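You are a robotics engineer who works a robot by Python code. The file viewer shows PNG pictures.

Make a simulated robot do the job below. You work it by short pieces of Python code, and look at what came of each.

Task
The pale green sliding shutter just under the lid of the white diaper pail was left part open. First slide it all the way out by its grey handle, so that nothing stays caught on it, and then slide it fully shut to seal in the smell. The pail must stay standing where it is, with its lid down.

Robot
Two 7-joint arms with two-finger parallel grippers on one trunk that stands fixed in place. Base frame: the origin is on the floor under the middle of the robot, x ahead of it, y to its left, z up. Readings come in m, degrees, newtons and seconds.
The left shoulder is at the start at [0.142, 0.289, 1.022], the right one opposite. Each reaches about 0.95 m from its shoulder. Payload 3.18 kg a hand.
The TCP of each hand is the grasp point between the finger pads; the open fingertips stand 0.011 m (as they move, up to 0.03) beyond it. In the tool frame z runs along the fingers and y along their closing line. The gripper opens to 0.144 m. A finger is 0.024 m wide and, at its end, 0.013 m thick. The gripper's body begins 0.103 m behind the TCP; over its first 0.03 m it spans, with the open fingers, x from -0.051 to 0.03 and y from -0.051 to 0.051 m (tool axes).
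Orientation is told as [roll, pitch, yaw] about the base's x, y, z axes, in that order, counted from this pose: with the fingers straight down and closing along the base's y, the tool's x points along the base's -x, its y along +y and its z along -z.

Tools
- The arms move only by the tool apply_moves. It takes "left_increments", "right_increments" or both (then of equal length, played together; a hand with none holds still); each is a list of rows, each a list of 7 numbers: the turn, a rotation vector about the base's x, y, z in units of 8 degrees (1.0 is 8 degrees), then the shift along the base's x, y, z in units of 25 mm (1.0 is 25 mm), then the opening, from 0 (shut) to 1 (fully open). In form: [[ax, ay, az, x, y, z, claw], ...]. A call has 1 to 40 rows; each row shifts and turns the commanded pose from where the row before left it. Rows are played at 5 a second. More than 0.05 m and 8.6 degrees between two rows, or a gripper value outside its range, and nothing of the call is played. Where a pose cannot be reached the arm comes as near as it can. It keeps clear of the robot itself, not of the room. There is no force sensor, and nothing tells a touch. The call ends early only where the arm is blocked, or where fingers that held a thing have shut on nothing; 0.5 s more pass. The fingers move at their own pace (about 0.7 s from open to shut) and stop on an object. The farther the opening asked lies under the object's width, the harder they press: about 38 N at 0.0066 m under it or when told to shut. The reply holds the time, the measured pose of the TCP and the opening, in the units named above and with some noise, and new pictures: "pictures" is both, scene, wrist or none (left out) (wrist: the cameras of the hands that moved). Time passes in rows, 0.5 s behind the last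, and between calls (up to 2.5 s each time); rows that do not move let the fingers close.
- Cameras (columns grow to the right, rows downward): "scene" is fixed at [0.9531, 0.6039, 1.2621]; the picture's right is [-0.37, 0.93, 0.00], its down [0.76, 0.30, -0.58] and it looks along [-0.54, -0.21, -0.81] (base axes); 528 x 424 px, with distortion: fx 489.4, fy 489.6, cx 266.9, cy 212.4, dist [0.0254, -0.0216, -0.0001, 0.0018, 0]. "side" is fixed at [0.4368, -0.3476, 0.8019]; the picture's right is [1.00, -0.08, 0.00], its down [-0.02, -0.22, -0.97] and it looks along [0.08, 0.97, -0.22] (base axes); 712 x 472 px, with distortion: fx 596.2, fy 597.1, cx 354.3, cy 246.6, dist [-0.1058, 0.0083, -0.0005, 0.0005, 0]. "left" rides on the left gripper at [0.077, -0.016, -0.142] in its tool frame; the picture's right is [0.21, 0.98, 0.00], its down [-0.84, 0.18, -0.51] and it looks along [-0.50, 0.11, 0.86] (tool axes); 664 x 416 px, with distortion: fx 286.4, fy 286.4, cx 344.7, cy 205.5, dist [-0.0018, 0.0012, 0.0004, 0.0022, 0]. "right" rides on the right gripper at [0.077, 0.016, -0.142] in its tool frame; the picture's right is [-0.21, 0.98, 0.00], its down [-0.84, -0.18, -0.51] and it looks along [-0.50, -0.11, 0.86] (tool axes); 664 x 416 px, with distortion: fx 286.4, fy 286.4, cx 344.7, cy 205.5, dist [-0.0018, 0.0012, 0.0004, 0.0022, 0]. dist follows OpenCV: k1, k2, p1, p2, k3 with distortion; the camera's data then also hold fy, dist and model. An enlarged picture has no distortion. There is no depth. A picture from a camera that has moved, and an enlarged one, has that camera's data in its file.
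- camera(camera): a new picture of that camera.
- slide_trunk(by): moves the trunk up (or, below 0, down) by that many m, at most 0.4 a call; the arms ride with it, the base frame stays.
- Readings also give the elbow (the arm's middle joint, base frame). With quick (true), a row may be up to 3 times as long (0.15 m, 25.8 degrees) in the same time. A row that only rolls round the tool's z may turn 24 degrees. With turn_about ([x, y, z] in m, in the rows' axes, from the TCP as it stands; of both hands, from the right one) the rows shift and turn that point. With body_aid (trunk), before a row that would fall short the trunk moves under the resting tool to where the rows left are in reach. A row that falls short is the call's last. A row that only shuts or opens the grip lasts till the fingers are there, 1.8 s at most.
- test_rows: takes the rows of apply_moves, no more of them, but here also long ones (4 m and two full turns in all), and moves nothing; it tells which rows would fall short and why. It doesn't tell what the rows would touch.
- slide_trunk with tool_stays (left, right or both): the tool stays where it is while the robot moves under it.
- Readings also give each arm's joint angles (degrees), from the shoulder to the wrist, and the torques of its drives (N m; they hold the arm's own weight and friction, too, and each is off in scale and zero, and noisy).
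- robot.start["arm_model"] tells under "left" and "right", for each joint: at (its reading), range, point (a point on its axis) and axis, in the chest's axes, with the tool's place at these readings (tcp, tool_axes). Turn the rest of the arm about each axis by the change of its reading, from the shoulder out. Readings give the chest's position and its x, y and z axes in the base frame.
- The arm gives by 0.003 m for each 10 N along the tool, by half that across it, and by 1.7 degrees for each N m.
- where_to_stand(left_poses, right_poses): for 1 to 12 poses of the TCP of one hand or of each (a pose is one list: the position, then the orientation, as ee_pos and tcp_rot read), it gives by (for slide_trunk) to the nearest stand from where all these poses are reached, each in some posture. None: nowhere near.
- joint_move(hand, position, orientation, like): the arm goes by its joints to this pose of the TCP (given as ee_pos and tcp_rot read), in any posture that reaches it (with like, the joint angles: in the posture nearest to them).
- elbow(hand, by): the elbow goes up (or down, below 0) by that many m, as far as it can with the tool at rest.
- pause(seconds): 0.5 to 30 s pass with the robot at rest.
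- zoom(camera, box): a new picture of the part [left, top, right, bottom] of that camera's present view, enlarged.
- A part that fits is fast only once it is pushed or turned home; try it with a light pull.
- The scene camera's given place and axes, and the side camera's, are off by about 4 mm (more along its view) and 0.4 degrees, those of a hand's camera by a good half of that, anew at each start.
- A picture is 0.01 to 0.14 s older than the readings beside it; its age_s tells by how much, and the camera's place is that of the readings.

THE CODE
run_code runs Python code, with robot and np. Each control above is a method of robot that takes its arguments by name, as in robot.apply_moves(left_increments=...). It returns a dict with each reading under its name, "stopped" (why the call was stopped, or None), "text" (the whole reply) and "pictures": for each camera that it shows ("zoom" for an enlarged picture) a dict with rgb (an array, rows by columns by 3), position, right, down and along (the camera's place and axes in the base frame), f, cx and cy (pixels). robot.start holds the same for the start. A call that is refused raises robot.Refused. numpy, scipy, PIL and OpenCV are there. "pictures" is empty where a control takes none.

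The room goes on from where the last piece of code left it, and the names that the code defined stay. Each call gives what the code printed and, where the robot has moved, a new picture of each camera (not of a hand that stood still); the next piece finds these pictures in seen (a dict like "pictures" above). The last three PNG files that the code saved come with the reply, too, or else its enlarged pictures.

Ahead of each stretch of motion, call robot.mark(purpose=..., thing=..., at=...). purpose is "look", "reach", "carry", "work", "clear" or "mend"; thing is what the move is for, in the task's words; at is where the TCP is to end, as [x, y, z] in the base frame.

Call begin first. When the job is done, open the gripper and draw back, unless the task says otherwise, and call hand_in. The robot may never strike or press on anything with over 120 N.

Request:
begin()

```text
The code runs in /workdir/runs/start0.
time: 0.0
left_ee_pos: [0.2778, 0.6954, 0.7166]
left_tcp_rot: [0.0, 0.0, -0.1]
left_gripper_width: 0.1438
left_joint angles: [99.7, 16.3, 91.8, 114.6, 60.8, 123.6, 7.1]
left_joint torques: [13.96, 4.59, -9.2, 1.91, 0.03, -0.12, 0.07]
left_elbow: [0.4671, 0.4214, 0.9209]
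right_ee_pos: [0.5614, 0.1074, 0.7006]
right_tcp_rot: [0.0, 0.0, -0.1]
right_gripper_width: 0.1435
right_joint angles: [113.9, -5.6, -98.0, 79.1, -121.5, 98.3, -125.0]
right_joint torques: [22.61, -0.5, 8.28, -0.63, 0.15, 0.08, -0.08]
right_elbow: [0.5015, -0.2201, 1.0]
trunk travel left (down, up): [-0.11, 0.26]
chest position: [0.1245, 0.0003, 1.0317]
chest axes: [[0.8927, 0.0, -0.4506], [0.0, 1.0, 0.0], [0.4506, 0.0, 0.8927]]
at 0 s; pictures: scene, right, left, side
```

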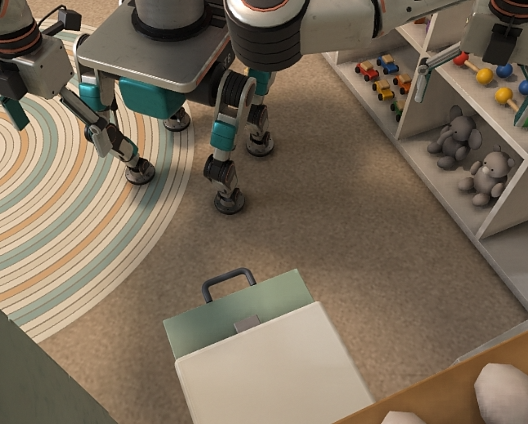

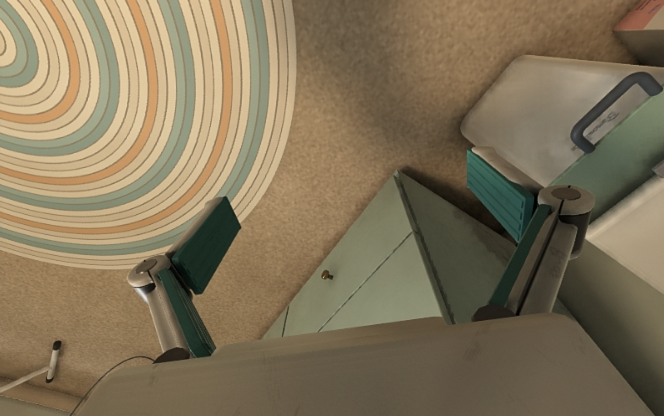

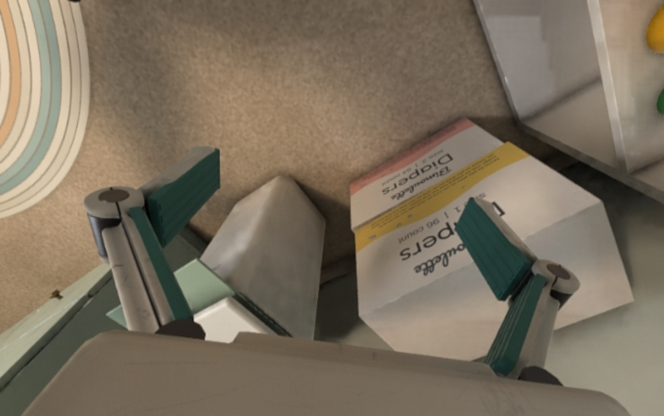

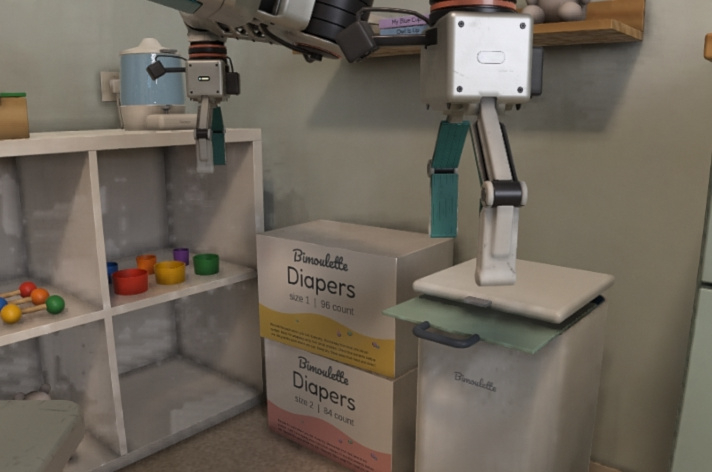

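```python
print(robot.start.keys())
print(robot.start['arm_model'])
for k,v in robot.start['pictures'].items():
    print(k,{a:(b if a!='rgb' else b.shape) for a,b in v.items()})
z1=robot.zoom(camera='scene',box=[150,250,350,410])
z2=robot.zoom(camera='side',box=[370,240,630,412])
z3=robot.zoom(camera='right',box=[464,40,664,260])
for z in (z1,z2,z3):
    print(z['text']); print({a:(b if a!='rgb' else b.shape) for a,b in z['pictures']['zoom'].items()})
```

```text
dict_keys(['stopped', 'text', 'time', 'left_ee_pos', 'left_tcp_rot', 'left_gripper_width', 'left_joint angles', 'left_joint torques', 'left_elbow', 'right_ee_pos', 'right_tcp_rot', 'right_gripper_width', 'right_joint angles', 'right_joint torques', 'right_elbow', 'trunk travel left (down, up)', 'chest position', 'chest axes', 'pictures', 'arm_model'])
{'left': {'at': [99.72, 16.28, 91.8, 114.55, 60.77, 123.57, 7.06], 'range': [[-66.0, 170.0], [-23.0, 147.0], [-147.0, 147.0], [2.0, 144.0], [-164.0, 164.0], [-164.0, 164.0], [-172.0, 172.0]], 'point': [[0.02, 0.2156, 0.0], [0.02, 0.2886, 0.0], [0.1233, 0.3192, 0.0177], [0.3559, 0.4206, 0.0565], [0.3106, 0.5224, 0.0452], [0.1644, 0.6951, 0.0136], [0.1892, 0.6951, -0.0355]], 'axis': [[0.0, -1.0, 0.0], [-0.1688, 0.0, 0.9857], [-0.9461, -0.2803, -0.162], [-0.1774, 0.0302, 0.9837], [0.6395, -0.7562, 0.1386], [-0.3204, -0.8594, 0.3985], [-0.4507, 0.0, 0.8927]], 'slides': [False, False, False, False, False, False, False], 'tcp': [0.2776, 0.6951, -0.2105], 'tool_axes': [[-0.8927, -0.0001, -0.4507], [-0.0001, 1.0, 0.0], [0.4507, 0.0, -0.8927]]}, 'right': {'at': [113.91, -5.61, -98.02, 79.12, -121.45, 98.33, -125.02], 'range': [[-66.0, 170.0], [-23.0, 147.0], [-147.0, 147.0], [2.0, 144.0], [-164.0, 164.0], [-164.0, 164.0], [-172.0, 172.0]], 'point': [[0.02, -0.2156, 0.0],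 [0.02, -0.2886, 0.0], [0.1194, -0.2779, 0.0441], [0.3502, -0.2222, 0.1416], [0.3934, -0.119, 0.1456], [0.4255, 0.1063, 0.1256], [0.4503, 0.1064, 0.0765]], 'axis': [[0.0, -1.0, 0.0], [0.4053, 0.0, -0.9142], [0.9098, 0.0977, 0.4034], [-0.4138, 0.1388, 0.8997], [0.1404, 0.9862, -0.0876], [-0.4072, 0.4971, -0.7662], [0.4511, 0.0001, -0.8925]], 'slides': [False, False, False, False, False, False, False], 'tcp': [0.5387, 0.1064, -0.0985], 'tool_axes': [[-0.8925, 0.0002, -0.4511], [0.0001, 1.0, 0.0002], [0.4511, 0.0001, -0.8925]]}}
scene {'position': array([0.9531, 0.6039, 1.2621]), 'right': array([-0.3651,  0.931 ,  0.    ]), 'down': array([ 0.7585,  0.2975, -0.5799]), 'along': array([-0.5399, -0.2117, -0.8147]), 'f': 489.4, 'cx': 266.9, 'cy': 212.4, 'fy': 489.6, 'dist': array([ 0.0254, -0.0216, -0.0001,  0.0018,  0.    ]), 'model': 'radial', 'age_s': 0.08, 'rgb': (424, 528, 3)}
right {'position': array([0.4834, 0.1227, 0.8417]), 'right': array([ 2.096e-01,  9.777e-01, -4.000e-04]), 'down': array([ 0.8415, -0.1802,  0.5093]), 'along': array([ 0.498 , -0.1071, -0.8606]), 'f': 286.4, 'cx': 344.7, 'cy': 205.5, 'fy': 286.4, 'dist': array([-0.0018,  0.0012,  0.0004,  0.0022,  0.    ]), 'model': 'radial', 'age_s': 0.073, 'rgb': (416, 664, 3)}
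left {'position': array([0.2019, 0.6794, 0.8596]), 'right': array([-2.072e-01,  9.784e-01, -1.000e-04]), 'down': array([0.8437, 0.1787, 0.5062]), 'along': array([ 0.4952,  0.1048, -0.8624]), 'f': 286.4, 'cx': 344.7, 'cy': 205.5, 'fy': 286.4, 'dist': array([-0.0018,  0.0012,  0.0004,  0.0022,  0.    ]), 'model': 'radial', 'age_s': 0.097, 'rgb': (416, 664, 3)}
side {'position': array([ 0.4368, -0.3476,  0.8019]), 'right': array([ 0.9966, -0.083 ,  0.    ]), 'down': array([-0.0185, -0.2223, -0.9748]), 'along': array([ 0.0809,  0.9714, -0.2231]), 'f': 596.2, 'cx': 354.3, 'cy': 246.6, 'fy': 597.1, 'dist': array([-0.1058,  0.0083, -0.0005,  0.0005,  0.    ]), 'model': 'radial', 'age_s': 0.091, 'rgb': (472, 712, 3)}
2.64 times; it has an f, cx and cy of its own
{'position': array([0.9531, 0.6039, 1.2621]), 'right': array([-0.3651,  0.931 ,  0.    ]), 'down': array([ 0.7585,  0.2975, -0.5799]), 'along': array([-0.5399, -0.2117, -0.8147]), 'f': 1292.9, 'cx': 308.7, 'cy': -97.2, 'age_s': 0.08, 'rgb': (425, 528, 3)}
2.65 times; it has an f, cx and cy of its own
{'position': array([ 0.4368, -0.3476,  0.8019]), 'right': array([ 0.9966, -0.083 ,  0.    ]), 'down': array([-0.0185, -0.2223, -0.9748]), 'along': array([ 0.0809,  0.9714, -0.2231]), 'f': 1578.3, 'cx': -41.6, 'cy': 20.1, 'age_s': 0.091, 'rgb': (475, 712, 3)}
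1.89 times; it has an f, cx and cy of its own
{'position': array([0.4834, 0.1227, 0.8417]), 'right': array([ 2.096e-01,  9.777e-01, -4.000e-04]), 'down': array([ 0.8415, -0.1802,  0.5093]), 'along': array([ 0.498 , -0.1071, -0.8606]), 'f': 540.9, 'cx': 4.0, 'cy': 312.3, 'age_s': 0.073, 'rgb': (415, 664, 3)}
at 0 s; pictures: 002_zoom.png, 003_zoom.png, 004_zoom.png
```

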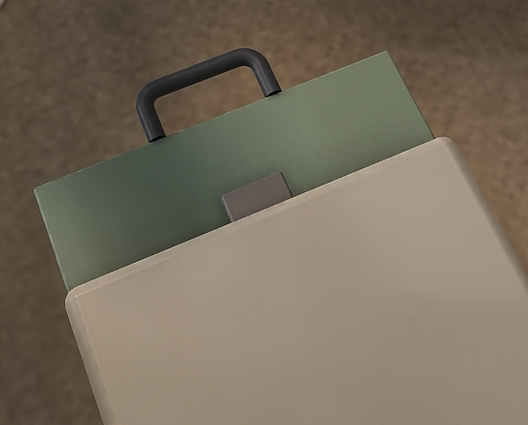

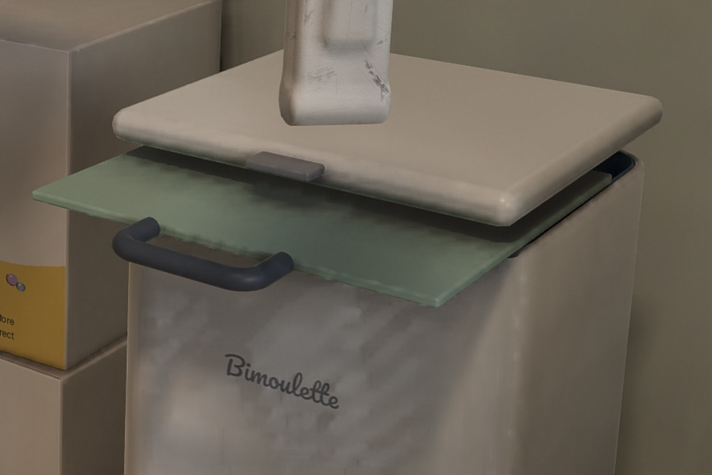

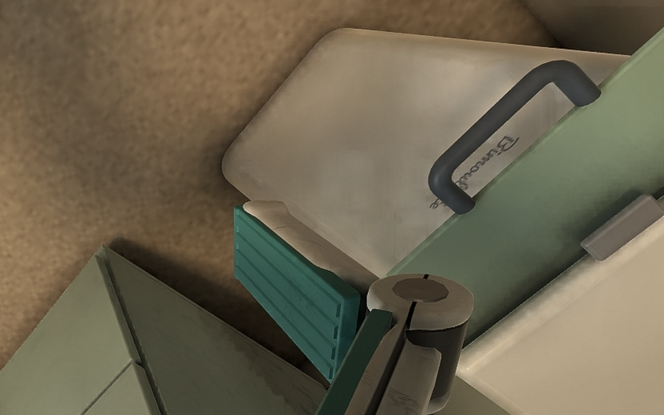

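```python
import cv2
def ray(p,u,v):
    if 'dist' in p:
        K=np.array([[p['f'],0,p['cx']],[0,p.get('fy',p['f']),p['cy']],[0,0,1]])
        x,y=cv2.undistortPoints(np.array([[[u,v]]],float),K,np.array(p['dist']))[0,0]
    else:
        x=(u-p['cx'])/p['f'];y=(v-p['cy'])/p['f']
    d=x*p['right']+y*p['down']+p['along']
    return np.array(p['position']),d/np.linalg.norm(d)
def tri(*rs):
    A=np.zeros((3,3));b=np.zeros(3)
    for o,d in rs:
        M=np.eye(3)-np.outer(d,d);A+=M;b+=M@o
    X=np.linalg.solve(A,b)
    return X,[round(float(np.linalg.norm(np.cross(X-o,d))),4) for o,d in rs]
def proj(p,X):
    X=np.array(X)-p['position']
    c=np.array([X@p['right'],X@p['down'],X@p['along']])
    if 'dist' in p:
        K=np.array([[p['f'],0,p['cx']],[0,p.get('fy',p['f']),p['cy']],[0,0,1]])
        return cv2.projectPoints(c[None],np.zeros(3),np.zeros(3),K,np.array(p['dist']))[0][0,0]
    return np.array([p['cx']+p['f']*c[0]/c[2],p['cy']+p['f']*c[1]/c[2]])
def onz(p,u,v,z):
    o,d=ray(p,u,v);return o+d*(z-o[2])/d[2]
np.set_printoptions(precision=4,suppress=True)
S=z1['pictures']['zoom'];D=z2['pictures']['zoom'];Rr=z3['pictures']['zoom']
pts={'A':[(S,34,187),(D,438,300)],'B':[(S,386,51),(D,33,193)],
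'legA':[(S,156,138),(D,284,263),(Rr,465,204)],'legB':[(S,272,92),(D,151,226),(Rr,591,96)],
'bendA':[(S,147,96),(D,252,279),(Rr,438,176)],'bendB':[(S,250,57),(D,123,243),(Rr,560,70)],
'tabA':[(S,222,194),(D,312,174),(Rr,582,243)],'tabB':[(S,282,172),(D,246,161),(Rr,645,195)],
'barmid':[(S,197,69),(Rr,496,119)]}
P={}
for k,v in pts.items():
    X,e=tri(*[ray(*a) for a in v]);P[k]=X;print(k,X,e)
    if len(v)==3: print('    ',tri(*[ray(*a) for a in v[:2]]))
d=P['B']-P['A'];print(np.linalg.norm(d),np.degrees(np.arctan2(d[1],d[0])))
z4=robot.zoom(camera='scene',box=[185,250,275,322])
z5=robot.zoom(camera='side',box=[395,290,515,370])
z6=robot.zoom(camera='side',box=[510,265,630,365])
```

```text
A [0.7181 0.3276 0.5076] [0.0019, 0.0019]
B [0.5482 0.499  0.5068] [0.0019, 0.0019]
legA [0.6602 0.385  0.507 ] [0.0015, 0.0029, 0.0022]
     (array([0.6603, 0.3835, 0.5062]), [0.0019, 0.0019])
legB [0.6044 0.4412 0.5082] [0.0019, 0.0029, 0.002]
     (array([0.6039, 0.44  , 0.5069]), [0.0021, 0.0021])
bendA [0.6373 0.3659 0.5069] [0.0031, 0.004, 0.0012]
     (array([0.6373, 0.3651, 0.5065]), [0.0035, 0.0035])
bendB [0.5855 0.4185 0.5083] [0.0017, 0.0031, 0.0028]
     (array([0.5848, 0.4168, 0.5066]), [0.0016, 0.0016])
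tabA [0.6898 0.4433 0.5325] [0.0026, 0.0037, 0.0012]
     (array([0.6904, 0.4431, 0.5329]), [0.0031, 0.0031])
tabB [0.663  0.4711 0.5316] [0.0024, 0.0019, 0.0005]
     (array([0.6628, 0.4713, 0.5316]), [0.0021, 0.0021])
barmid [0.6063 0.39   0.5121] [0.0004, 0.0004]
0.24133714885308705 134.75957610841016
at 0 s; pictures: 005_zoom.png, 006_zoom.png, 007_zoom.png
```

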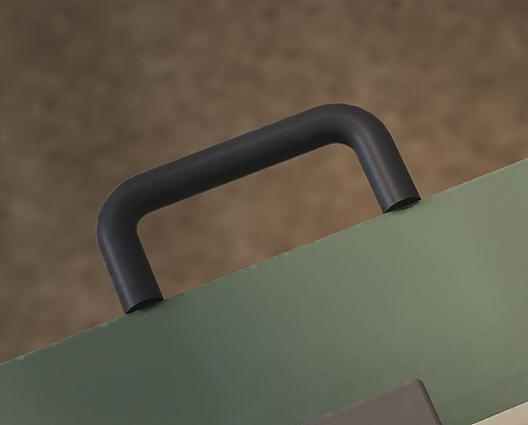

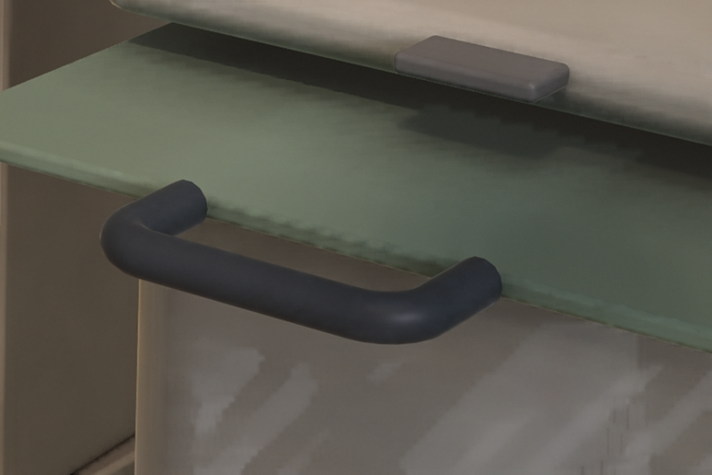

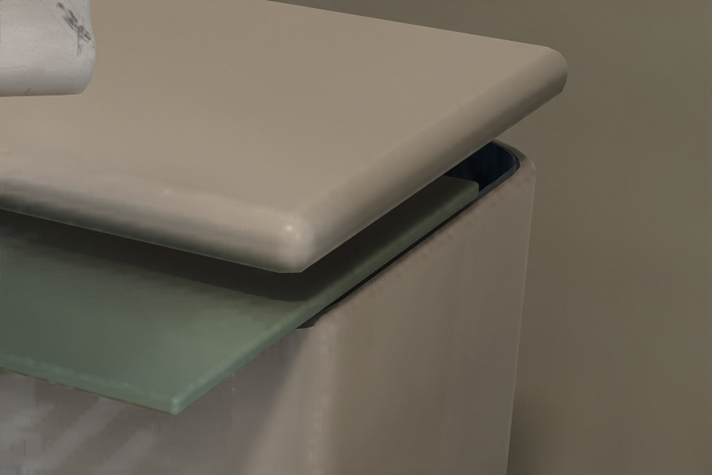

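```python
S4=z4['pictures']['zoom'];D5=z5['pictures']['zoom'];D6=z6['pictures']['zoom']
yaw=np.radians(44.8)
u=np.array([np.cos(yaw),np.sin(yaw),0]);w=np.array([-np.sin(yaw),np.cos(yaw),0])
O=(P['A']+P['B'])/2
def loc(X): X=np.array(X)-O; return np.array([X@u,X@w,X[2]+O[2]])
for k in P: print(k,loc(P[k]))
print('side: front corner',loc(onz(D6,175,401,0.507)),'rear',loc(onz(D6,478,182,0.507)), 'front bottom', loc(onz(D6,175,414,0.503)))
print('side: body front',loc(onz(D6,305,327,0.5)),'rear',loc(onz(D6,533,163,0.5)))
for nm,(a,b) in {'bar outer1':(150,168),'bar outer2':(300,110),'bar inner1':(160,207),'bar inner2':(320,145),'legA l':(126,312),'legA r':(163,298),'legB l':(384,212),'legB r':(421,198),'edge1':(0,362),'edge2':(527,157)}.items():
    print(nm,loc(onz(S4,a,b,0.507)))
for nm,(a,b) in {'lid1':(80,285),'lid2':(435,138),'lidL':(66,305),'lidL2':(103,424),'lidR':(455,146),'lidR2':(527,283)}.items():
    print(nm,loc(onz(S,a,b,0.533)))
for nm,(a,b) in {'shL0':(34,187),'shL':(67,291),'shR0':(386,51),'shR':(434,138)}.items():
    print(nm,loc(onz(S,a,b,0.507)))
for nm,(a,b) in {'bar outer1':(450,147),'bar outer2':(535,69),'bar inner1':(460,167),'bar inner2':(545,87),'edge1':(400,262),'edge2':(650,42)}.items():
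    print('R',nm,loc(onz(Rr,a,b,0.507)))
z7=robot.zoom(camera='side',box=[400,0,580,300])
z8=robot.zoom(camera='side',box=[130,20,290,190])
z9=robot.zoom(camera='scene',box=[0,0,300,240])
```

```text
A [-0.0001 -0.1207  0.5076]
B [0.0001 0.1207 0.5068]
legA [-0.0007 -0.0391  0.507 ]
legB [-0.0007  0.0401  0.5082]
bendA [-0.0304 -0.0365  0.5069]
bendB [-0.0301  0.0373  0.5083]
tabA [ 0.0613 -0.0186  0.5325]
tabB [0.0619 0.02   0.5316]
barmid [-0.0355  0.0024  0.5121]
side: front corner [ 0.0014 -0.1216  0.507 ] rear [ 0.2458 -0.1203  0.507 ] front bottom [ 0.0021 -0.1216  0.503 ]
side: body front [ 0.0956 -0.1208  0.5   ] rear [ 0.3018 -0.1212  0.5   ]
bar outer1 [-0.0422 -0.0217  0.507 ]
bar outer2 [-0.0428  0.0259  0.507 ]
bar inner1 [-0.029  -0.0233  0.507 ]
bar inner2 [-0.0295  0.027   0.507 ]
legA l [-0.0015 -0.0434  0.507 ]
legA r [-0.0014 -0.0323  0.507 ]
legB l [-0.0016  0.0361  0.507 ]
legB r [-0.0015  0.0477  0.507 ]
edge1 [-0.0011 -0.0811  0.507 ]
edge2 [-0.0015  0.0817  0.507 ]
lid1 [ 0.0793 -0.1107  0.533 ]
lid2 [0.0781 0.1166 0.533 ]
lidL [ 0.0872 -0.1215  0.533 ]
lidL2 [ 0.1569 -0.1223  0.533 ]
lidR [0.0877 0.1255 0.533 ]
lidR2 [0.1798 0.1245 0.533 ]
shL0 [-0.0011 -0.119   0.507 ]
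shL [ 0.0697 -0.1196  0.507 ]
shR0 [-0.001   0.1223  0.507 ]
shR [0.0678 0.1234 0.507 ]
R bar outer1 [-0.0394 -0.0205  0.507 ]
R bar outer2 [-0.0381  0.0324  0.507 ]
R bar inner1 [-0.0233 -0.0245  0.507 ]
R bar inner2 [-0.0241  0.0302  0.507 ]
R edge1 [ 0.0013 -0.086   0.507 ]
R edge2 [0.002 0.075 0.507]
at 0 s; pictures: 008_zoom.png, 009_zoom.png, 010_zoom.png
```

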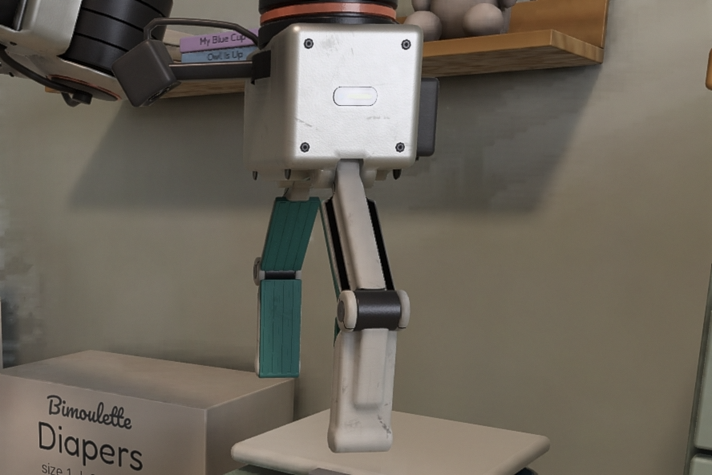

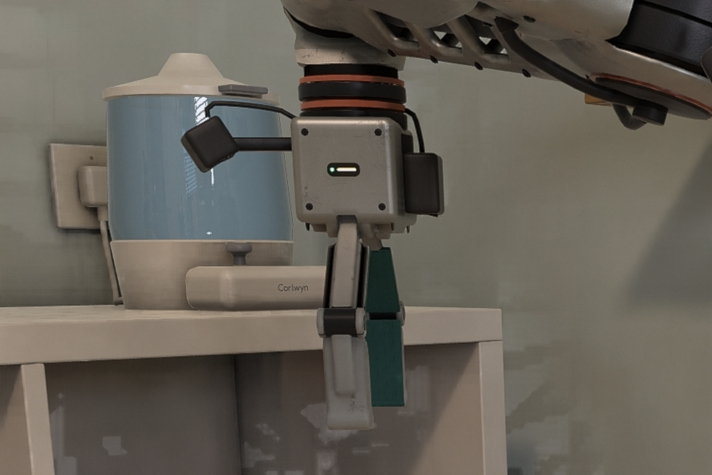

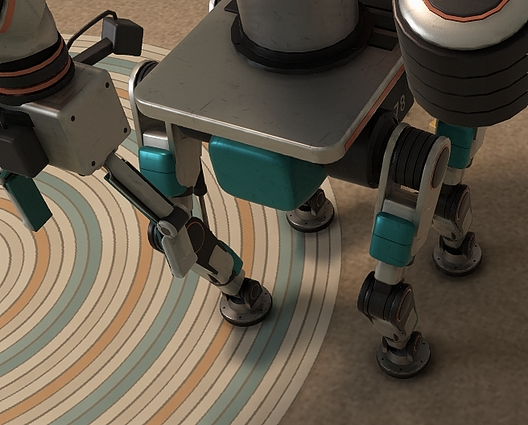

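```python
from scipy.spatial.transform import Rotation as Rot, Slerp
R0=np.diag([-1.,1,-1])
def Rof(rpy): return Rot.from_euler('xyz',rpy,degrees=True).as_matrix()@R0
def rpyof(R): return Rot.from_matrix(R@R0.T).as_euler('xyz',degrees=True)
Z=np.array([0,0,1.])
def Rgrasp(th):
    t=np.radians(th);z=np.sin(t)*u-np.cos(t)*Z;y=np.cos(t)*u+np.sin(t)*Z
    return np.column_stack([np.cross(y,z),y,z])
def rows_from(ps,Rs,gs):
    out=[]
    for i in range(1,len(ps)):
        rv=Rot.from_matrix(Rs[i]@Rs[i-1].T).as_rotvec(degrees=True)/8
        out.append([*map(float,rv),*map(float,(ps[i]-ps[i-1])/0.025),float(gs[i])])
    return out
def ease(n): s=np.linspace(0,1,n+1);return (1-np.cos(np.pi*s))/2
def line(p0,Ra,g0,p1,Rb,g1,n):
    s=ease(n);sl=Slerp([0,1],Rot.from_matrix([Ra,Rb]))
    return rows_from([p0+(p1-p0)*k for k in s],[sl(k).as_matrix() for k in s],[g0+(g1-g0)*k for k in s])
bar=O-0.034*u;bar[2]=0.506
print('bar',bar)
p0=np.array(robot.start['left_ee_pos']);Ra=Rof(robot.start['left_tcp_rot'])
sp=robot.start['pictures']
print('box top corner',tri(ray(sp['side'],257,233),ray(sp['left'],602,202)),tri(ray(sp['side'],396,259),ray(sp['left'],358,316)))
for th in (50,55,60):
    Rg=Rgrasp(th);g=bar-0.014*Rg[:,2];pre=g-0.06*Rg[:,2]
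    rows=line(p0,Ra,1,pre,Rg,0.3,18)
    rows+=[[0,0,0,*((g-pre)/0.025),0.3],[0,0,0,*(-0.16*u/0.025),0.1],[0,0,0,*(0.245*u/0.025),0.1]]
    rows=[[float(x) for x in r] for r in rows]
    print(th,rpyof(Rg),pre,robot.test_rows(left_increments=rows)['text'])
```

```text
bar [0.609  0.3893 0.506 ]
box top corner (array([0.3202, 1.0664, 0.5152]), [0.0004, 0.0004]) (array([0.6164, 0.7914, 0.5155]), [0.0025, 0.0025])
50 [ 50.    0.  -45.2] [0.5688 0.3494 0.5536] left hand would fall short: row 7, 8, 9, 10, 11, 12, 13, 14, 15, 16, 17, 18, 19, 20, 21 (row 7: the arm would meet the robot's body; short by 0.019 m and 3.0 degrees; another posture of the arm reaches the last pose; with body_aid the robot looks for a place from which the rows are in reach)
55 [ 55.    0.  -45.2] [0.566  0.3466 0.5484] left hand would fall short: row 7, 8, 9, 10, 11, 12, 13, 14, 15, 16, 17, 18, 19, 20, 21 (row 7: the arm would meet the robot's body; short by 0.025 m and 4.0 degrees; another posture of the arm reaches the last pose; with body_aid the robot looks for a place from which the rows are in reach)
60 [ 60.    0.  -45.2] [0.5636 0.3442 0.543 ] left hand would fall short: row 7, 8, 9, 10, 11, 12, 13, 14, 15, 16, 17, 18, 19, 20, 21 (row 7: the arm would meet the robot's body; short by 0.027 m and 4.0 degrees; another posture of the arm reaches the last pose; with body_aid the robot looks for a place from which the rows are in reach)
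at 0 s; pictures: scene, side
```

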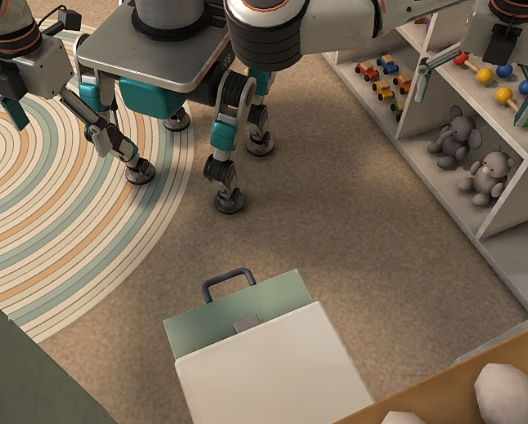

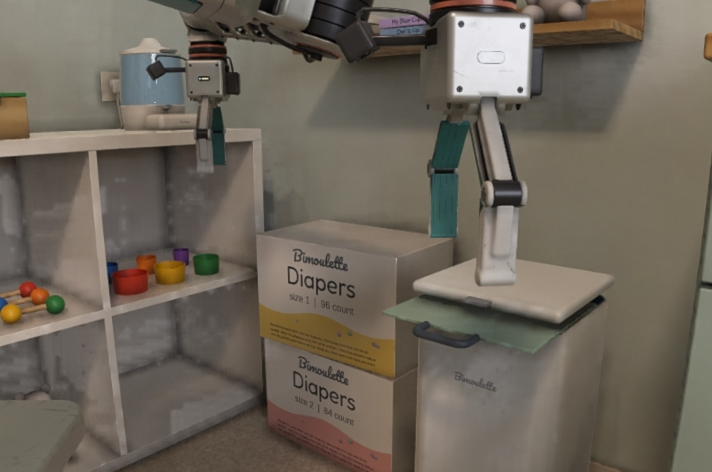

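```python
from scipy.optimize import least_squares
AM=robot.start['arm_model']
CP=np.array(robot.start['chest position']);CA=np.array(robot.start['chest axes']).T
def fk(hand,q,cp=CP,ca=CA):
    m=AM[hand];R=np.eye(3);t=np.zeros(3);pts=[]
    for i in range(7):
        p=np.array(m['point'][i]);a=np.array(m['axis'][i]);a=a/np.linalg.norm(a)
        pts.append(cp+ca@(R@p+t))
        Ri=Rot.from_rotvec(a*np.radians(q[i]-m['at'][i])).as_matrix()
        t=t+R@(p-Ri@p);R=R@Ri
    return cp+ca@(R@np.array(m['tcp'])+t),ca@R@np.array(m['tool_axes']).T,np.array(pts)
q0=np.array(AM['left']['at'])
print(fk('left',q0));print(fk('right',AM['right']['at'])[2])
def ik(hand,p,R,qi,reg=1e-4):
    lo,hi=np.array(AM[hand]['range']).T
    def f(q):
        a,b,_=fk(hand,q);return np.r_[a-p,0.3*Rot.from_matrix(b@R.T).as_rotvec(),reg*np.radians(q-qi)]
    r=least_squares(f,np.clip(qi,lo+1,hi-1),bounds=(lo,hi),x_scale=50,max_nfev=60)
    return r.x,np.linalg.norm(r.fun[:6])
rng=np.random.default_rng(0)
lo,hi=np.array(AM['left']['range']).T
for flip in (1,-1):
    Rg=Rgrasp(55)@np.diag([flip,flip,1]);g=bar-0.014*Rg[:,2];pre=g-0.06*Rg[:,2]
    print('flip',flip)
    for k in range(14):
        q,e=ik('left',pre,Rg,q0 if k==0 else rng.uniform(lo,hi))
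        if e<2e-3: print(k,np.round(q),fk('left',q)[2][3],fk('left',q)[2][5])
```

```text
(array([0.2775, 0.6954, 0.7187]), array([[-1.    , -0.0001,  0.0001],
       [-0.0001,  1.    ,  0.    ],
       [-0.0001,  0.    , -1.    ]]), array([[0.1424, 0.2159, 1.0227],
       [0.1424, 0.2889, 1.0227],
       [0.2425, 0.3195, 0.9919],
       [0.4677, 0.4209, 0.9218],
       [0.4221, 0.5227, 0.9321],
       [0.2774, 0.6954, 0.9698],
       [0.2774, 0.6954, 0.9148]]))
[[ 0.1424 -0.2153  1.0227]
 [ 0.1424 -0.2883  1.0227]
 [ 0.251  -0.2776  1.0173]
 [ 0.5009 -0.2219  1.0003]
 [ 0.5413 -0.1187  0.9844]
 [ 0.5609  0.1066  0.9521]
 [ 0.561   0.1067  0.8971]]
flip 1
1 [ 44.  37. -61. 113. 114. 127. 146.] [0.2457 0.4876 0.7341] [0.4201 0.2017 0.6925]
4 [ 44.  37. -62. 113. 114. 127. 147.] [0.2469 0.4882 0.735 ] [0.4201 0.2018 0.6925]
6 [ 12. -23.   3. 113. -41. -60. -29.] [0.0869 0.1481 0.6902] [0.42   0.2018 0.6924]
11 [  34.   32.  -49.  113.   13. -121.   44.] [0.2055 0.4618 0.7071] [0.4201 0.2018 0.6925]
flip -1
4 [ 12. -16.  -2. 113. -37. -68. 159.] [0.0833 0.1871 0.6769] [0.4201 0.2017 0.6924]
5 [  37.   34.  -52.  113.   16. -122. -133.] [0.2156 0.4693 0.7136] [0.4201 0.2017 0.6924]
6 [ 13.  -6. -10. 113. -30. -79. 170.] [0.087  0.2477 0.664 ] [0.4201 0.2017 0.6924]
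7 [ 38.  34. -53. 113. 111. 123. -37.] [0.2199 0.4722 0.7164] [0.4201 0.2017 0.6924]
9 [ 12. -21.   1. 113. -40. -62. 153.] [0.0854 0.1592 0.686 ] [0.4201 0.2017 0.6924]
10 [ 15.   1. -15. 113. 105.  86. -52.] [0.0958 0.2891 0.6604] [0.4201 0.2017 0.6924]
12 [ 13.  -5. -10. 113. -30. -79. 170.] [0.0874 0.2502 0.6636] [0.4201 0.2017 0.6924]
at 0 s; pictures: none, as the robot has not moved
```

```python
def ik_fix(hand,p,R,qi,j,val):
    lo,hi=np.array(AM[hand]['range']).T
    def f(q):
        a,b,_=fk(hand,q);return np.r_[a-p,0.3*Rot.from_matrix(b@R.T).as_rotvec(),0.05*np.radians(q[j]-val)]
    r=least_squares(f,np.clip(qi,lo+1,hi-1),bounds=(lo,hi),x_scale=50,max_nfev=80)
    return r.x,np.linalg.norm(r.fun[:6])
cands={}
for flip,qi in ((1,[38,34,-53,113,111,123,143]),(-1,[38,34,-53,113,111,123,-37])):
    Rg=Rgrasp(52)@np.diag([flip,flip,1]);g=bar-0.014*Rg[:,2];pre=g-0.07*Rg[:,2]
    print('flip',flip,rpyof(Rg),pre)
    print(robot.where_to_stand(left_poses=[[*map(float,p),*map(float,rpyof(Rg))] for p in (pre,g,g-0.16*u,g+0.085*u)])['text'])
    for j2 in (10,20,30):
        q,e=ik_fix('left',pre,Rg,np.array(qi,float),1,j2);cands[flip,j2]=q
        print(' ',j2,np.round(q),round(e,4),fk('left',q)[2][3])
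        qq=q
        for p in (g,g-0.16*u,g+0.085*u):
            qq,e=ik('left',p,Rg,qq,1e-3);print('      ',np.round(qq),round(e,4),fk('left',qq)[2][[3,5]].ravel())
    q=cands[flip,20]
    for s in np.linspace(0,1,11):
        a,b,pp=fk('left',q0+(q-q0)*s);print('   s',round(s,1),a,b[:,2],'elb',pp[3],'wr',pp[5])
Rg=Rgrasp(60);g=bar-0.014*Rg[:,2]
print(robot.where_to_stand(right_poses=[[*map(float,p),*map(float,rpyof(Rg))] for p in (g,g-0.16*u,g+0.085*u)])['text'])
```

```text
flip 1 [ 52.    0.  -45.2] [0.5621 0.3427 0.5577]
by: 0.0
  10 [ 18.  10. -22. 116. 107. 100. 126.] 0.0 [0.1175 0.3406 0.6619]
       [ 23.  13. -19. 105. 116.  90. 134.] 0.0 [0.1454 0.3622 0.6648 0.4608 0.2422 0.6692]
       [  8.   3. -30. 113.  94.  97. 136.] 0.0 [0.0535 0.2955 0.6684 0.3473 0.1295 0.6692]
       [ 30.  16. -15.  95. 126.  83. 133.] 0.0 [0.1936 0.3832 0.6735 0.5211 0.3021 0.6692]
  20 [ 23.  20. -31. 116. 108. 111. 130.] 0.0 [0.1488 0.3981 0.6742]
       [ 27.  22. -29. 105. 118.  98. 139.] 0.0 [0.1692 0.4117 0.6797 0.4608 0.2422 0.6692]
       [ 14.  11. -37. 113.  95. 107. 137.] 0.0 [0.0837 0.3402 0.6658 0.3473 0.1295 0.6692]
       [ 32.  22. -21.  95. 128.  87. 138.] 0.0 [0.2037 0.4153 0.6855 0.5211 0.3021 0.6692]
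  30 [ 32.  30. -44. 116. 111. 121. 136.] 0.0 [0.194  0.4521 0.7   ]
       [ 34.  31. -41. 105. 122. 105. 146.] 0.0 [0.2036 0.4577 0.7046 0.4608 0.2422 0.6692]
       [ 21.  19. -47. 113.  95. 119. 138.] 0.0 [0.1256 0.3839 0.6704 0.3473 0.1295 0.6692]
       [ 35.  28. -29.  95. 131.  91. 143.] 0.0 [0.2185 0.4477 0.7026 0.5211 0.3021 0.6692]
   s 0.0 [0.2775 0.6954 0.7187] [ 0.0001  0.     -1.    ] elb [0.4677 0.4209 0.9218] wr [0.2774 0.6954 0.9698]
   s 0.1 [0.2648 0.7535 0.7803] [-0.1365  0.2509 -0.9583] elb [0.4535 0.4226 0.8859] wr [0.299  0.6905 1.0209]
   s 0.2 [0.2815 0.7916 0.8467] [-0.227   0.4826 -0.8459] elb [0.4358 0.423  0.8514] wr [0.3384 0.6705 1.0591]
   s 0.3 [0.3267 0.8069 0.9047] [-0.2505  0.6794 -0.6897] elb [0.4143 0.4221 0.8184] wr [0.3895 0.6364 1.0779]
   s 0.4 [0.3944 0.7979 0.9419] [-0.1994  0.8283 -0.5236] elb [0.3888 0.4201 0.7871] wr [0.4444 0.59   1.0733]
   s 0.5 [0.4738 0.7646 0.9488] [-0.0808  0.9207 -0.3819] elb [0.3591 0.4172 0.7581] wr [0.494  0.5335 1.0447]
   s 0.6 [0.5509 0.7087 0.9206] [ 0.0843  0.9523 -0.2934] elb [0.325  0.4136 0.7319] wr [0.5297 0.4696 0.9943]
   s 0.7 [0.6106 0.6334 0.8582] [ 0.2651  0.9239 -0.276 ] elb [0.2865 0.4096 0.7095] wr [0.544  0.4015 0.9275]
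   s 0.8 [0.6386 0.5434 0.7682] [ 0.4258  0.8411 -0.3336] elb [0.2439 0.4055 0.6917] wr [0.5317 0.3322 0.852 ]
   s 0.9 [0.6243 0.4443 0.6628] [ 0.5325  0.7138 -0.455 ] elb [0.1977 0.4016 0.6796] wr [0.4905 0.2651 0.7771]
   s 1.0 [0.5621 0.3427 0.5577] [ 0.5591  0.5553 -0.6157] elb [0.1488 0.3981 0.6742] wr [0.4217 0.2033 0.7123]
flip -1 [-52.    0.  134.8] [0.5621 0.3427 0.5577]
by: 0.0
  10 [ 18.  10. -22. 116. 107. 100. -54.] 0.0 [0.1176 0.3406 0.6619]
       [ 23.  13. -19. 105. 116.  90. -46.] 0.0 [0.1455 0.3622 0.6648 0.4609 0.2421 0.6692]
       [  8.   3. -30. 113.  94.  97. -44.] 0.0 [0.0536 0.2955 0.6684 0.3473 0.1294 0.6692]
       [ 30.  16. -15.  95. 126.  83. -47.] 0.0 [0.1937 0.3831 0.6735 0.5212 0.302  0.6692]
  20 [ 23.  20. -31. 116. 108. 111. -50.] 0.0 [0.1489 0.3981 0.6742]
       [ 27.  22. -29. 105. 118.  98. -41.] 0.0 [0.1693 0.4117 0.6797 0.4609 0.2421 0.6692]
       [ 14.  11. -37. 113.  95. 107. -43.] 0.0 [0.0839 0.3402 0.6658 0.3473 0.1294 0.6692]
       [ 32.  22. -21.  95. 128.  87. -42.] 0.0 [0.2037 0.4153 0.6855 0.5212 0.302  0.6692]
  30 [ 32.  30. -44. 116. 111. 121. -44.] 0.0 [0.1941 0.4521 0.7   ]
       [ 34.  31. -41. 105. 122. 105. -34.] 0.0 [0.2037 0.4577 0.7046 0.4609 0.2421 0.6692]
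       [ 21.  19. -47. 113.  95. 119. -42.] 0.0 [0.1257 0.3839 0.6703 0.3473 0.1294 0.6692]
       [ 35.  28. -29.  95. 131.  91. -37.] 0.0 [0.2186 0.4476 0.7027 0.5212 0.302  0.6692]
   s 0.0 [0.2775 0.6954 0.7187] [ 0.0001  0.     -1.    ] elb [0.4677 0.4209 0.9218] wr [0.2774 0.6954 0.9698]
   s 0.1 [0.2648 0.7535 0.7803] [-0.1365  0.2509 -0.9583] elb [0.4535 0.4226 0.8859] wr [0.299  0.6905 1.0209]
   s 0.2 [0.2815 0.7916 0.8467] [-0.227   0.4826 -0.8459] elb [0.4358 0.423  0.8514] wr [0.3384 0.6705 1.0591]
   s 0.3 [0.3267 0.8069 0.9047] [-0.2504  0.6794 -0.6898] elb [0.4143 0.4221 0.8184] wr [0.3896 0.6364 1.0779]
   s 0.4 [0.3944 0.7979 0.9419] [-0.1993  0.8283 -0.5236] elb [0.3888 0.4201 0.7872] wr [0.4444 0.59   1.0734]
   s 0.5 [0.4738 0.7646 0.9488] [-0.0807  0.9207 -0.3819] elb [0.3591 0.4172 0.7581] wr [0.4941 0.5335 1.0447]
   s 0.6 [0.5509 0.7087 0.9206] [ 0.0844  0.9523 -0.2934] elb [0.3251 0.4136 0.732 ] wr [0.5298 0.4696 0.9943]
   s 0.7 [0.6106 0.6334 0.8581] [ 0.2651  0.9239 -0.2761] elb [0.2866 0.4096 0.7095] wr [0.544  0.4014 0.9275]
   s 0.8 [0.6386 0.5433 0.7682] [ 0.4258  0.8411 -0.3336] elb [0.244  0.4055 0.6918] wr [0.5317 0.3322 0.852 ]
   s 0.9 [0.6243 0.4443 0.6628] [ 0.5326  0.7137 -0.455 ] elb [0.1978 0.4016 0.6797] wr [0.4906 0.2651 0.7771]
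   s 1.0 [0.5621 0.3427 0.5577] [ 0.5592  0.5553 -0.6156] elb [0.1489 0.3981 0.6742] wr [0.4217 0.2033 0.7123]
by: None
at 0 s; pictures: scene, side
```

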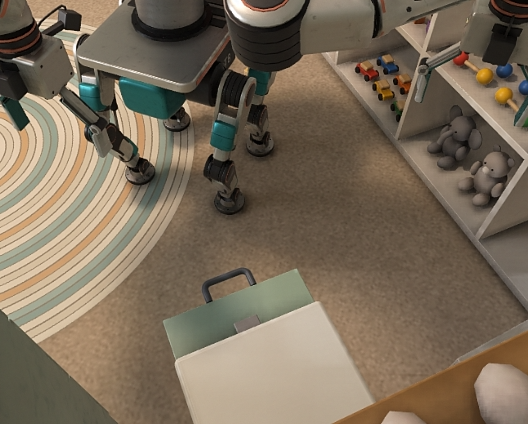

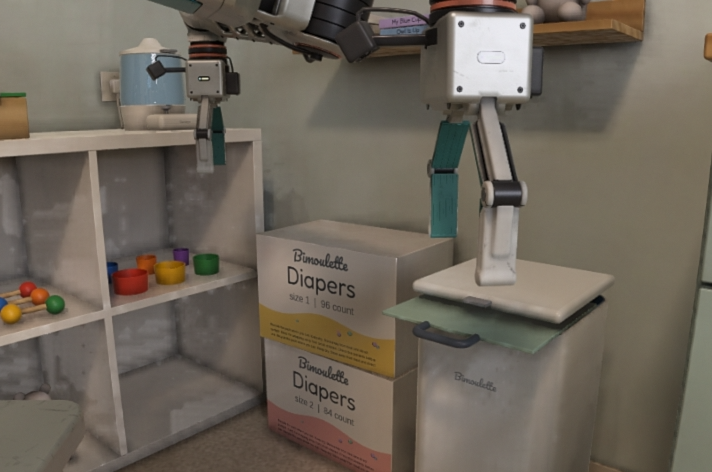

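```python
def bez(p0,c,p1,Ra,Rb,g0,g1,n,rp=1.0):
    s=ease(n);sl=Slerp([0,1],Rot.from_matrix([Ra,Rb]))
    ps=[(1-k)**2*p0+2*k*(1-k)*c+k*k*p1 for k in s]
    Rs=[sl(min(1,k**rp if rp>=1 else 1-(1-k)**(1/rp))).as_matrix() for k in s]
    return ps,Rs,[g0+(g1-g0)*k for k in s]
def jac(q):
    a,b,_=fk('left',q);J=np.zeros((6,7))
    for i in range(7):
        d=q.copy();d[i]+=0.01;a2,b2,_=fk('left',d)
        J[:,i]=np.r_[a2-a,0.3*Rot.from_matrix(b2@b.T).as_rotvec()]/0.01
    return a,b,J
def follow(q,ps,Rs):
    q=q.copy();out=[]
    for p,R in zip(ps,Rs):
        for it in range(4):
            a,b,J=jac(q);q=q+np.linalg.pinv(J)@np.r_[p-a,0.3*Rot.from_matrix(R@b.T).as_rotvec()]*(0.5 if it==0 else 1)
        out.append(q.copy())
    return out
Rg=Rgrasp(52);g=bar-0.014*Rg[:,2];pre=g-0.07*Rg[:,2]
ps,Rs,gs=bez(p0,(p0+pre)/2,pre,Ra,Rg,1,.3,18)
for i,q in enumerate(follow(q0,ps,Rs)): print(i,np.round(q),fk('left',q)[2][[3,5]].ravel())
tail=[[0,0,0,*map(float,(g-pre)/0.025),0.3],[0,0,0,*map(float,-0.16*u/0.025),0.1],[0,0,0,*map(float,0.245*u/0.025),0.1]]
for c in ([0.3,0.6,0.56],[0.45,0.65,0.58],[0.55,0.6,0.65],[0.42,0.52,0.56]):
    for rp in (0.5,1,2.5):
        ps,Rs,gs=bez(p0,np.array(c),pre,Ra,Rg,1,.3,24,rp)
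        print(c,rp,robot.test_rows(left_increments=rows_from(ps,Rs,gs)+tail)['text'])
```

```text
0 [ 99.  16.  92. 114.  61. 124.   7.] [0.4673 0.4204 0.92   0.2777 0.6954 0.9677]
1 [ 99.  15.  92. 115.  62. 123.   7.] [0.4685 0.4159 0.9181 0.2792 0.6911 0.9664]
2 [ 98.  13.  92. 117.  64. 123.   7.] [0.4715 0.4026 0.9125 0.2835 0.6783 0.9628]
3 [ 97.  10.  92. 120.  67. 123.   6.] [0.4752 0.3803 0.903  0.2904 0.6575 0.9565]
4 [ 95.   5.  92. 124.  71. 122.   6.] [0.477  0.3486 0.8891 0.2994 0.6295 0.9476]
5 [ 92.  -2.  92. 129.  77. 122.   7.] [0.4739 0.3076 0.8705 0.3101 0.5953 0.9358]
6 [ 88. -10.  91. 133.  85. 121.  10.] [0.4615 0.258  0.8477 0.3218 0.5562 0.9212]
7 [ 83. -19.  88. 136.  94. 117.  16.] [0.4367 0.2023 0.8245 0.334  0.5138 0.9038]
8 [ 77. -28.  85. 139. 105. 110.  25.] [0.4013 0.1453 0.8088 0.3463 0.4697 0.8838]
9 [ 71. -37.  81. 140. 115.  98.  34.] [0.362  0.0926 0.8067 0.3584 0.4255 0.8619]
10 [ 67. -46.  78. 139. 124.  84.  42.] [0.3247 0.0492 0.816  0.3699 0.3828 0.8385]
11 [ 63. -53.  76. 136. 131.  70.  48.] [0.2931 0.0174 0.8302 0.3807 0.3429 0.8147]
12 [ 60. -58.  74. 133. 137.  57.  52.] [ 0.269  -0.0034  0.8439  0.3905  0.307   0.7913]
13 [ 57. -61.  73. 129. 141.  46.  54.] [ 0.2521 -0.0159  0.8538  0.3994  0.2758  0.7695]
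14 [ 55. -63.  71. 125. 145.  36.  55.] [ 0.2407 -0.0227  0.8594  0.407   0.2499  0.7501]
15 [ 53. -64.  70. 121. 148.  29.  55.] [ 0.2333 -0.026   0.8614  0.4132  0.2296  0.7341]
16 [ 51. -65.  68. 118. 150.  24.  55.] [ 0.2286 -0.0273  0.8613  0.4178  0.215   0.7222]
17 [ 50. -65.  68. 116. 152.  21.  55.] [ 0.226  -0.0276  0.8606  0.4207  0.2063  0.7148]
18 [ 50. -65.  67. 116. 152.  20.  55.] [ 0.2252 -0.0277  0.8603  0.4216  0.2033  0.7123]
[0.3, 0.6, 0.56] 0.5 left hand would fall short: row 12, 13, 14, 15, 16, 17, 18, 19, 20, 21, 22, 23, 24, 25, 26, 27 (row 12: the arm would meet the robot's body; short by 0.008 m and 1.0 degrees; another posture of the arm reaches the last pose; with body_aid the robot looks for a place from which the rows are in reach)
[0.3, 0.6, 0.56] 1 left hand would fall short: row 13, 14, 15, 16, 17, 18, 19, 20, 21, 22, 23, 24, 25, 26, 27 (row 13: the arm would meet the robot's body; short by 0.02 m and 3.0 degrees; another posture of the arm reaches the last pose; with body_aid the robot looks for a place from which the rows are in reach)
[0.3, 0.6, 0.56] 2.5 left hand would fall short: row 14, 15, 16, 17, 18, 19, 20, 21, 22, 23, 24, 25, 26, 27 (row 14: the arm would meet the robot's body; short by 0.011 m and 2.0 degrees; another posture of the arm reaches the last pose; with body_aid the robot looks for a place from which the rows are in reach)
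[0.45, 0.65, 0.58] 0.5 left hand would fall short: row 13, 14, 15, 16, 17, 18, 19, 20, 21, 22, 23, 24, 25, 26, 27 (row 13: the arm would meet the robot's body; short by 0.032 m and 4.0 degrees; another posture of the arm reaches the last pose; with body_aid the robot looks for a place from which the rows are in reach)
[0.45, 0.65, 0.58] 1 left hand would fall short: row 11, 12, 13, 14, 15, 16, 17, 18, 19, 20, 21, 22, 23, 24, 25, 26, 27 (row 11: the arm would meet the robot's body; short by 0.02 m and 3.0 degrees; another posture of the arm reaches the last pose; with body_aid the robot looks for a place from which the rows are in reach)
[0.45, 0.65, 0.58] 2.5 left hand would fall short: row 12, 13, 14, 15, 16, 17, 18, 19, 20, 21, 22, 23, 24, 25, 26, 27 (row 12: the arm would meet the robot's body; short by 0.008 m and 1.0 degrees; another posture of the arm reaches the last pose; with body_aid the robot looks for a place from which the rows are in reach)
[0.55, 0.6, 0.65] 0.5 left hand would fall short: row 9, 10, 11, 12, 13, 14, 15, 16, 17, 18, 19, 20, 21, 22, 23, 24, 25, 26, 27 (row 9: the arm would meet the robot's body; short by 0.03 m and 6.0 degrees; another posture of the arm reaches the last pose; with body_aid the robot looks for a place from which the rows are in reach)
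[0.55, 0.6, 0.65] 1 left hand would fall short: row 10, 11, 12, 13, 14, 15, 16, 17, 18, 19, 20, 21, 22, 23, 24, 25, 26, 27 (row 10: the arm would meet the robot's body; short by 0.028 m and 4.0 degrees; another posture of the arm reaches the last pose; with body_aid the robot looks for a place from which the rows are in reach)
[0.55, 0.6, 0.65] 2.5 left hand would fall short: row 11, 12, 13, 14, 15, 16, 17, 18, 19, 20, 21, 22, 23, 24, 25, 26, 27 (row 11: the arm would meet the robot's body; short by 0.008 m and 1.0 degrees; another posture of the arm reaches the last pose; with body_aid the robot looks for a place from which the rows are in reach)
[0.42, 0.52, 0.56] 0.5 left hand would fall short: row 9, 10, 11, 12, 13, 14, 15, 16, 17, 18, 19, 20, 21, 22, 23, 24, 25, 26, 27 (row 9: the arm would meet the robot's body; short by 0.023 m and 5.0 degrees; another posture of the arm reaches the last pose; with body_aid the robot looks for a place from which the rows are in reach)
[0.42, 0.52, 0.56] 1 left hand would fall short: row 12, 13, 14, 15, 16, 17, 18, 19, 20, 21, 22, 23, 24, 25, 26, 27 (row 12: the arm would meet the robot's body; short by 0.025 m and 4.0 degrees; another posture of the arm reaches the last pose; with body_aid the robot looks for a place from which the rows are in reach)
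[0.42, 0.52, 0.56] 2.5 left hand would fall short: row 10, 11, 12, 13, 14, 15, 16, 17, 18, 19, 20, 21, 22, 23, 24, 25, 26, 27 (row 10: the arm would meet the robot's body; short by 0.017 m and 1.0 degrees; another posture of the arm reaches the last pose; with body_aid the robot looks for a place from which the rows are in reach)
at 0 s; pictures: scene, side
```

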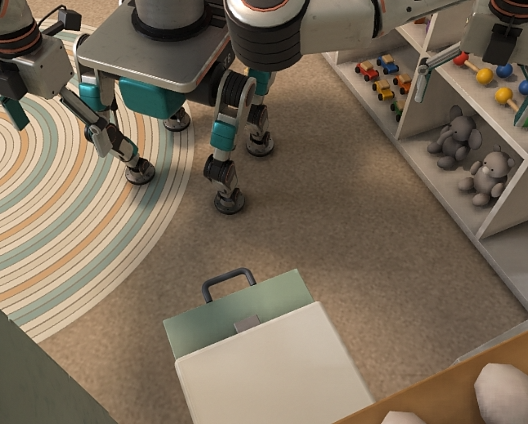

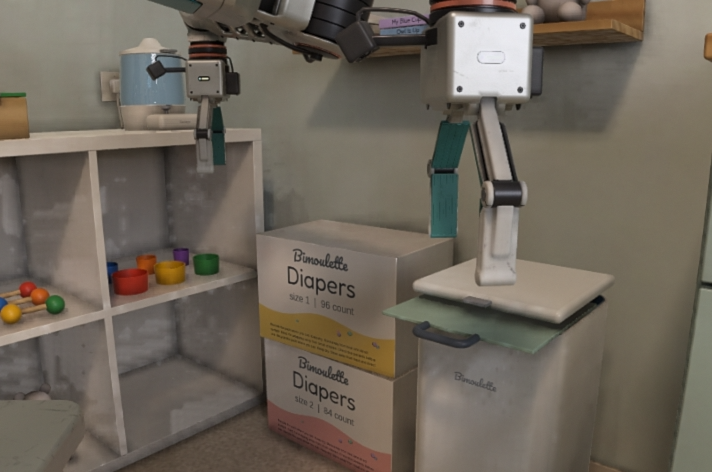

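```python
from scipy.optimize import minimize
Rg=Rgrasp(52);g=bar-0.014*Rg[:,2]
pre2=g-0.12*Rg[:,2]+0.08*w
def path(qa,qb,n=9): return [fk('left',qa+(qb-qa)*s) for s in np.linspace(0,1,n)]
def plen(L): a=np.array([x[0] for x in L]);return np.linalg.norm(np.diff(a,axis=0),axis=1).sum()
def rlen(L): return sum(Rot.from_matrix(L[i+1][1]@L[i][1].T).magnitude() for i in range(len(L)-1))
qe=cands[1,20]
def cost(qm):
    L=path(q0,qm,7)+path(qm,qe,7)[1:]
    return plen(L)+0.08*rlen(L)+0.001*max(0,qm[3]-128)**2+0.001*max(0,qm[5]-125)**2+0.001*max(0,10-qm[1])**2
r=minimize(lambda x:cost(x*50),(q0+qe)/100,method='BFGS',options={'maxiter':40});qm=r.x*50
print('two hops',np.round(qm),r.fun)
L=path(q0,qm)+path(qm,qe)[1:];print(plen(L),np.degrees(rlen(L)),np.linalg.norm(pre-p0))
for a,b,pp in L: print(a,b[:,2],'elb',pp[3],'wr',pp[5])
# one joint move, then rows: run the rows backward from the wanted posture
for mid in ([0.42,0.52,0.64],[0.40,0.58,0.62],[0.36,0.6,0.6],[0.36,0.55,0.56],[0.45,0.5,0.58]):
  for fr in (0,0.3):
    mid=np.array(mid);Rm=Slerp([0,1],Rot.from_matrix([Rg,Ra]))(fr).as_matrix()
    ps,Rs,gs=bez(pre,(pre+mid)/2,mid,Rg,Rm,1,1,12)
    q=follow(cands[1,10],ps,Rs)[-1];L=path(q0,q,13)
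    print(mid,fr,np.round(q),round(plen(L),3),round(plen(L)+np.linalg.norm(mid-pre),3),round(np.degrees(rlen(L))),L[6][0],L[-1][2][3])
```

```text
two hops [ 30.   7.  75. 127. 147. 126.  35.] 0.8412585399459099
0.7087409631323204 87.34948018888662 0.48004105995236634
[0.2775 0.6954 0.7187] [ 0.0001  0.     -1.    ] elb [0.4677 0.4209 0.9218] wr [0.2774 0.6954 0.9698]
[0.2716 0.7248 0.7128] [-0.0102  0.1501 -0.9886] elb [0.4516 0.4137 0.8735] wr [0.2741 0.6871 0.961 ]
[0.2695 0.7501 0.711 ] [-0.006   0.2862 -0.9582] elb [0.4282 0.4065 0.828 ] wr [0.271  0.6783 0.9515]
[0.2721 0.7695 0.7112] [ 0.018   0.4003 -0.9162] elb [0.3979 0.3991 0.7861] wr [0.2676 0.6689 0.9412]
[0.2795 0.7811 0.711 ] [ 0.0634  0.4857 -0.8719] elb [0.3615 0.3917 0.7491] wr [0.2635 0.6592 0.9299]
[0.2903 0.7836 0.7084] [ 0.1273  0.5367 -0.8341] elb [0.3196 0.3841 0.7178] wr [0.2583 0.6489 0.9178]
[0.3027 0.7763 0.7016] [ 0.2033  0.55   -0.8101] elb [0.2731 0.3765 0.693 ] wr [0.2516 0.6382 0.9049]
[0.3139 0.7586 0.69  ] [ 0.2825  0.5239 -0.8036] elb [0.2232 0.3688 0.6755] wr [0.2429 0.6271 0.8917]
[0.3212 0.7309 0.6741] [ 0.3548  0.4593 -0.8143] elb [0.1709 0.361  0.6657] wr [0.2321 0.6156 0.8786]
[0.3836 0.7133 0.6724] [ 0.3305  0.4593 -0.8245] elb [0.1724 0.3688 0.6675] wr [0.3006 0.598  0.8794]
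[0.4405 0.6843 0.6673] [ 0.3094  0.4766 -0.8229] elb [0.1731 0.3751 0.669 ] wr [0.3628 0.5646 0.8739]
[0.4898 0.6448 0.6584] [ 0.2997  0.5068 -0.8083] elb [0.1728 0.3801 0.6703] wr [0.4146 0.5176 0.8614]
[0.5298 0.5963 0.6455] [ 0.3083  0.543  -0.7811] elb [0.1712 0.3841 0.6712] wr [0.4524 0.46   0.8416]
[0.5587 0.54   0.6285] [ 0.3395  0.5758 -0.7437] elb [0.168  0.3876 0.6719] wr [0.4734 0.3955 0.8153]
[0.5747 0.4776 0.6078] [ 0.3944  0.5952 -0.7002] elb [0.1632 0.3908 0.6725] wr [0.4757 0.3282 0.7836]
[0.5763 0.4111 0.5838] [ 0.47    0.5911 -0.6556] elb [0.1568 0.3942 0.6732] wr [0.4583 0.2627 0.7484]
[0.5621 0.3427 0.5577] [ 0.5591  0.5553 -0.6157] elb [0.1488 0.3981 0.6742] wr [0.4217 0.2033 0.7123]
[0.42 0.52 0.64] 0 [-16.  34.   8. 143. 134.  92. 133.] 0.925 1.167 166 [0.2917 0.819  0.9719] [-0.0374  0.4954  0.7808]
[0.42 0.52 0.64] 0.3 [ -1.  25.  16. 143. 140. 119. 112.] 0.741 0.983 125 [0.3195 0.8061 0.8997] [0.0163 0.4495 0.7198]
[0.4  0.58 0.62] 0 [-26.  37.  18. 137. 145.  76. 144.] 0.96 1.254 176 [0.2637 0.849  0.975 ] [-0.0649  0.5171  0.8267]
[0.4  0.58 0.62] 0.3 [-10.  28.  26. 138. 156. 102. 121.] 0.755 1.049 132 [0.2936 0.8395 0.8959] [-0.0231  0.4743  0.755 ]
[0.36 0.6  0.6 ] 0 [-36.  38.  20. 135. 144.  66. 155.] 0.997 1.327 188 [0.247  0.8571 0.9801] [-0.0926  0.5214  0.8672]
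[0.36 0.6  0.6 ] 0.3 [-21.  29.  29. 136. 164.  89. 130.] 0.785 1.114 142 [0.2719 0.854  0.8964] [-0.0698  0.4791  0.7941]
[0.36 0.55 0.56] 0 [-29.  38.   6. 132. 131.  73. 159.] 1.044 1.334 190 [0.2878 0.8401 0.9827] [-0.0768  0.515   0.8375]
[0.36 0.55 0.56] 0.3 [-20.  28.  17. 136. 152.  88. 138.] 0.865 1.154 149 [0.3015 0.8413 0.908 ] [-0.0668  0.4701  0.7843]
[0.45 0.5  0.58] 0 [ -7.  32.  -3. 132. 129.  88. 138.] 0.977 1.171 162 [0.3385 0.8221 0.9626] [-0.0059  0.4795  0.7486]
[0.45 0.5  0.58] 0.3 [  2.  23.   6. 133. 137. 109. 121.] 0.818 1.013 126 [0.3578 0.8114 0.8967] [0.0329 0.4357 0.7066]
at 0 s; pictures: none, as the robot has not moved
```

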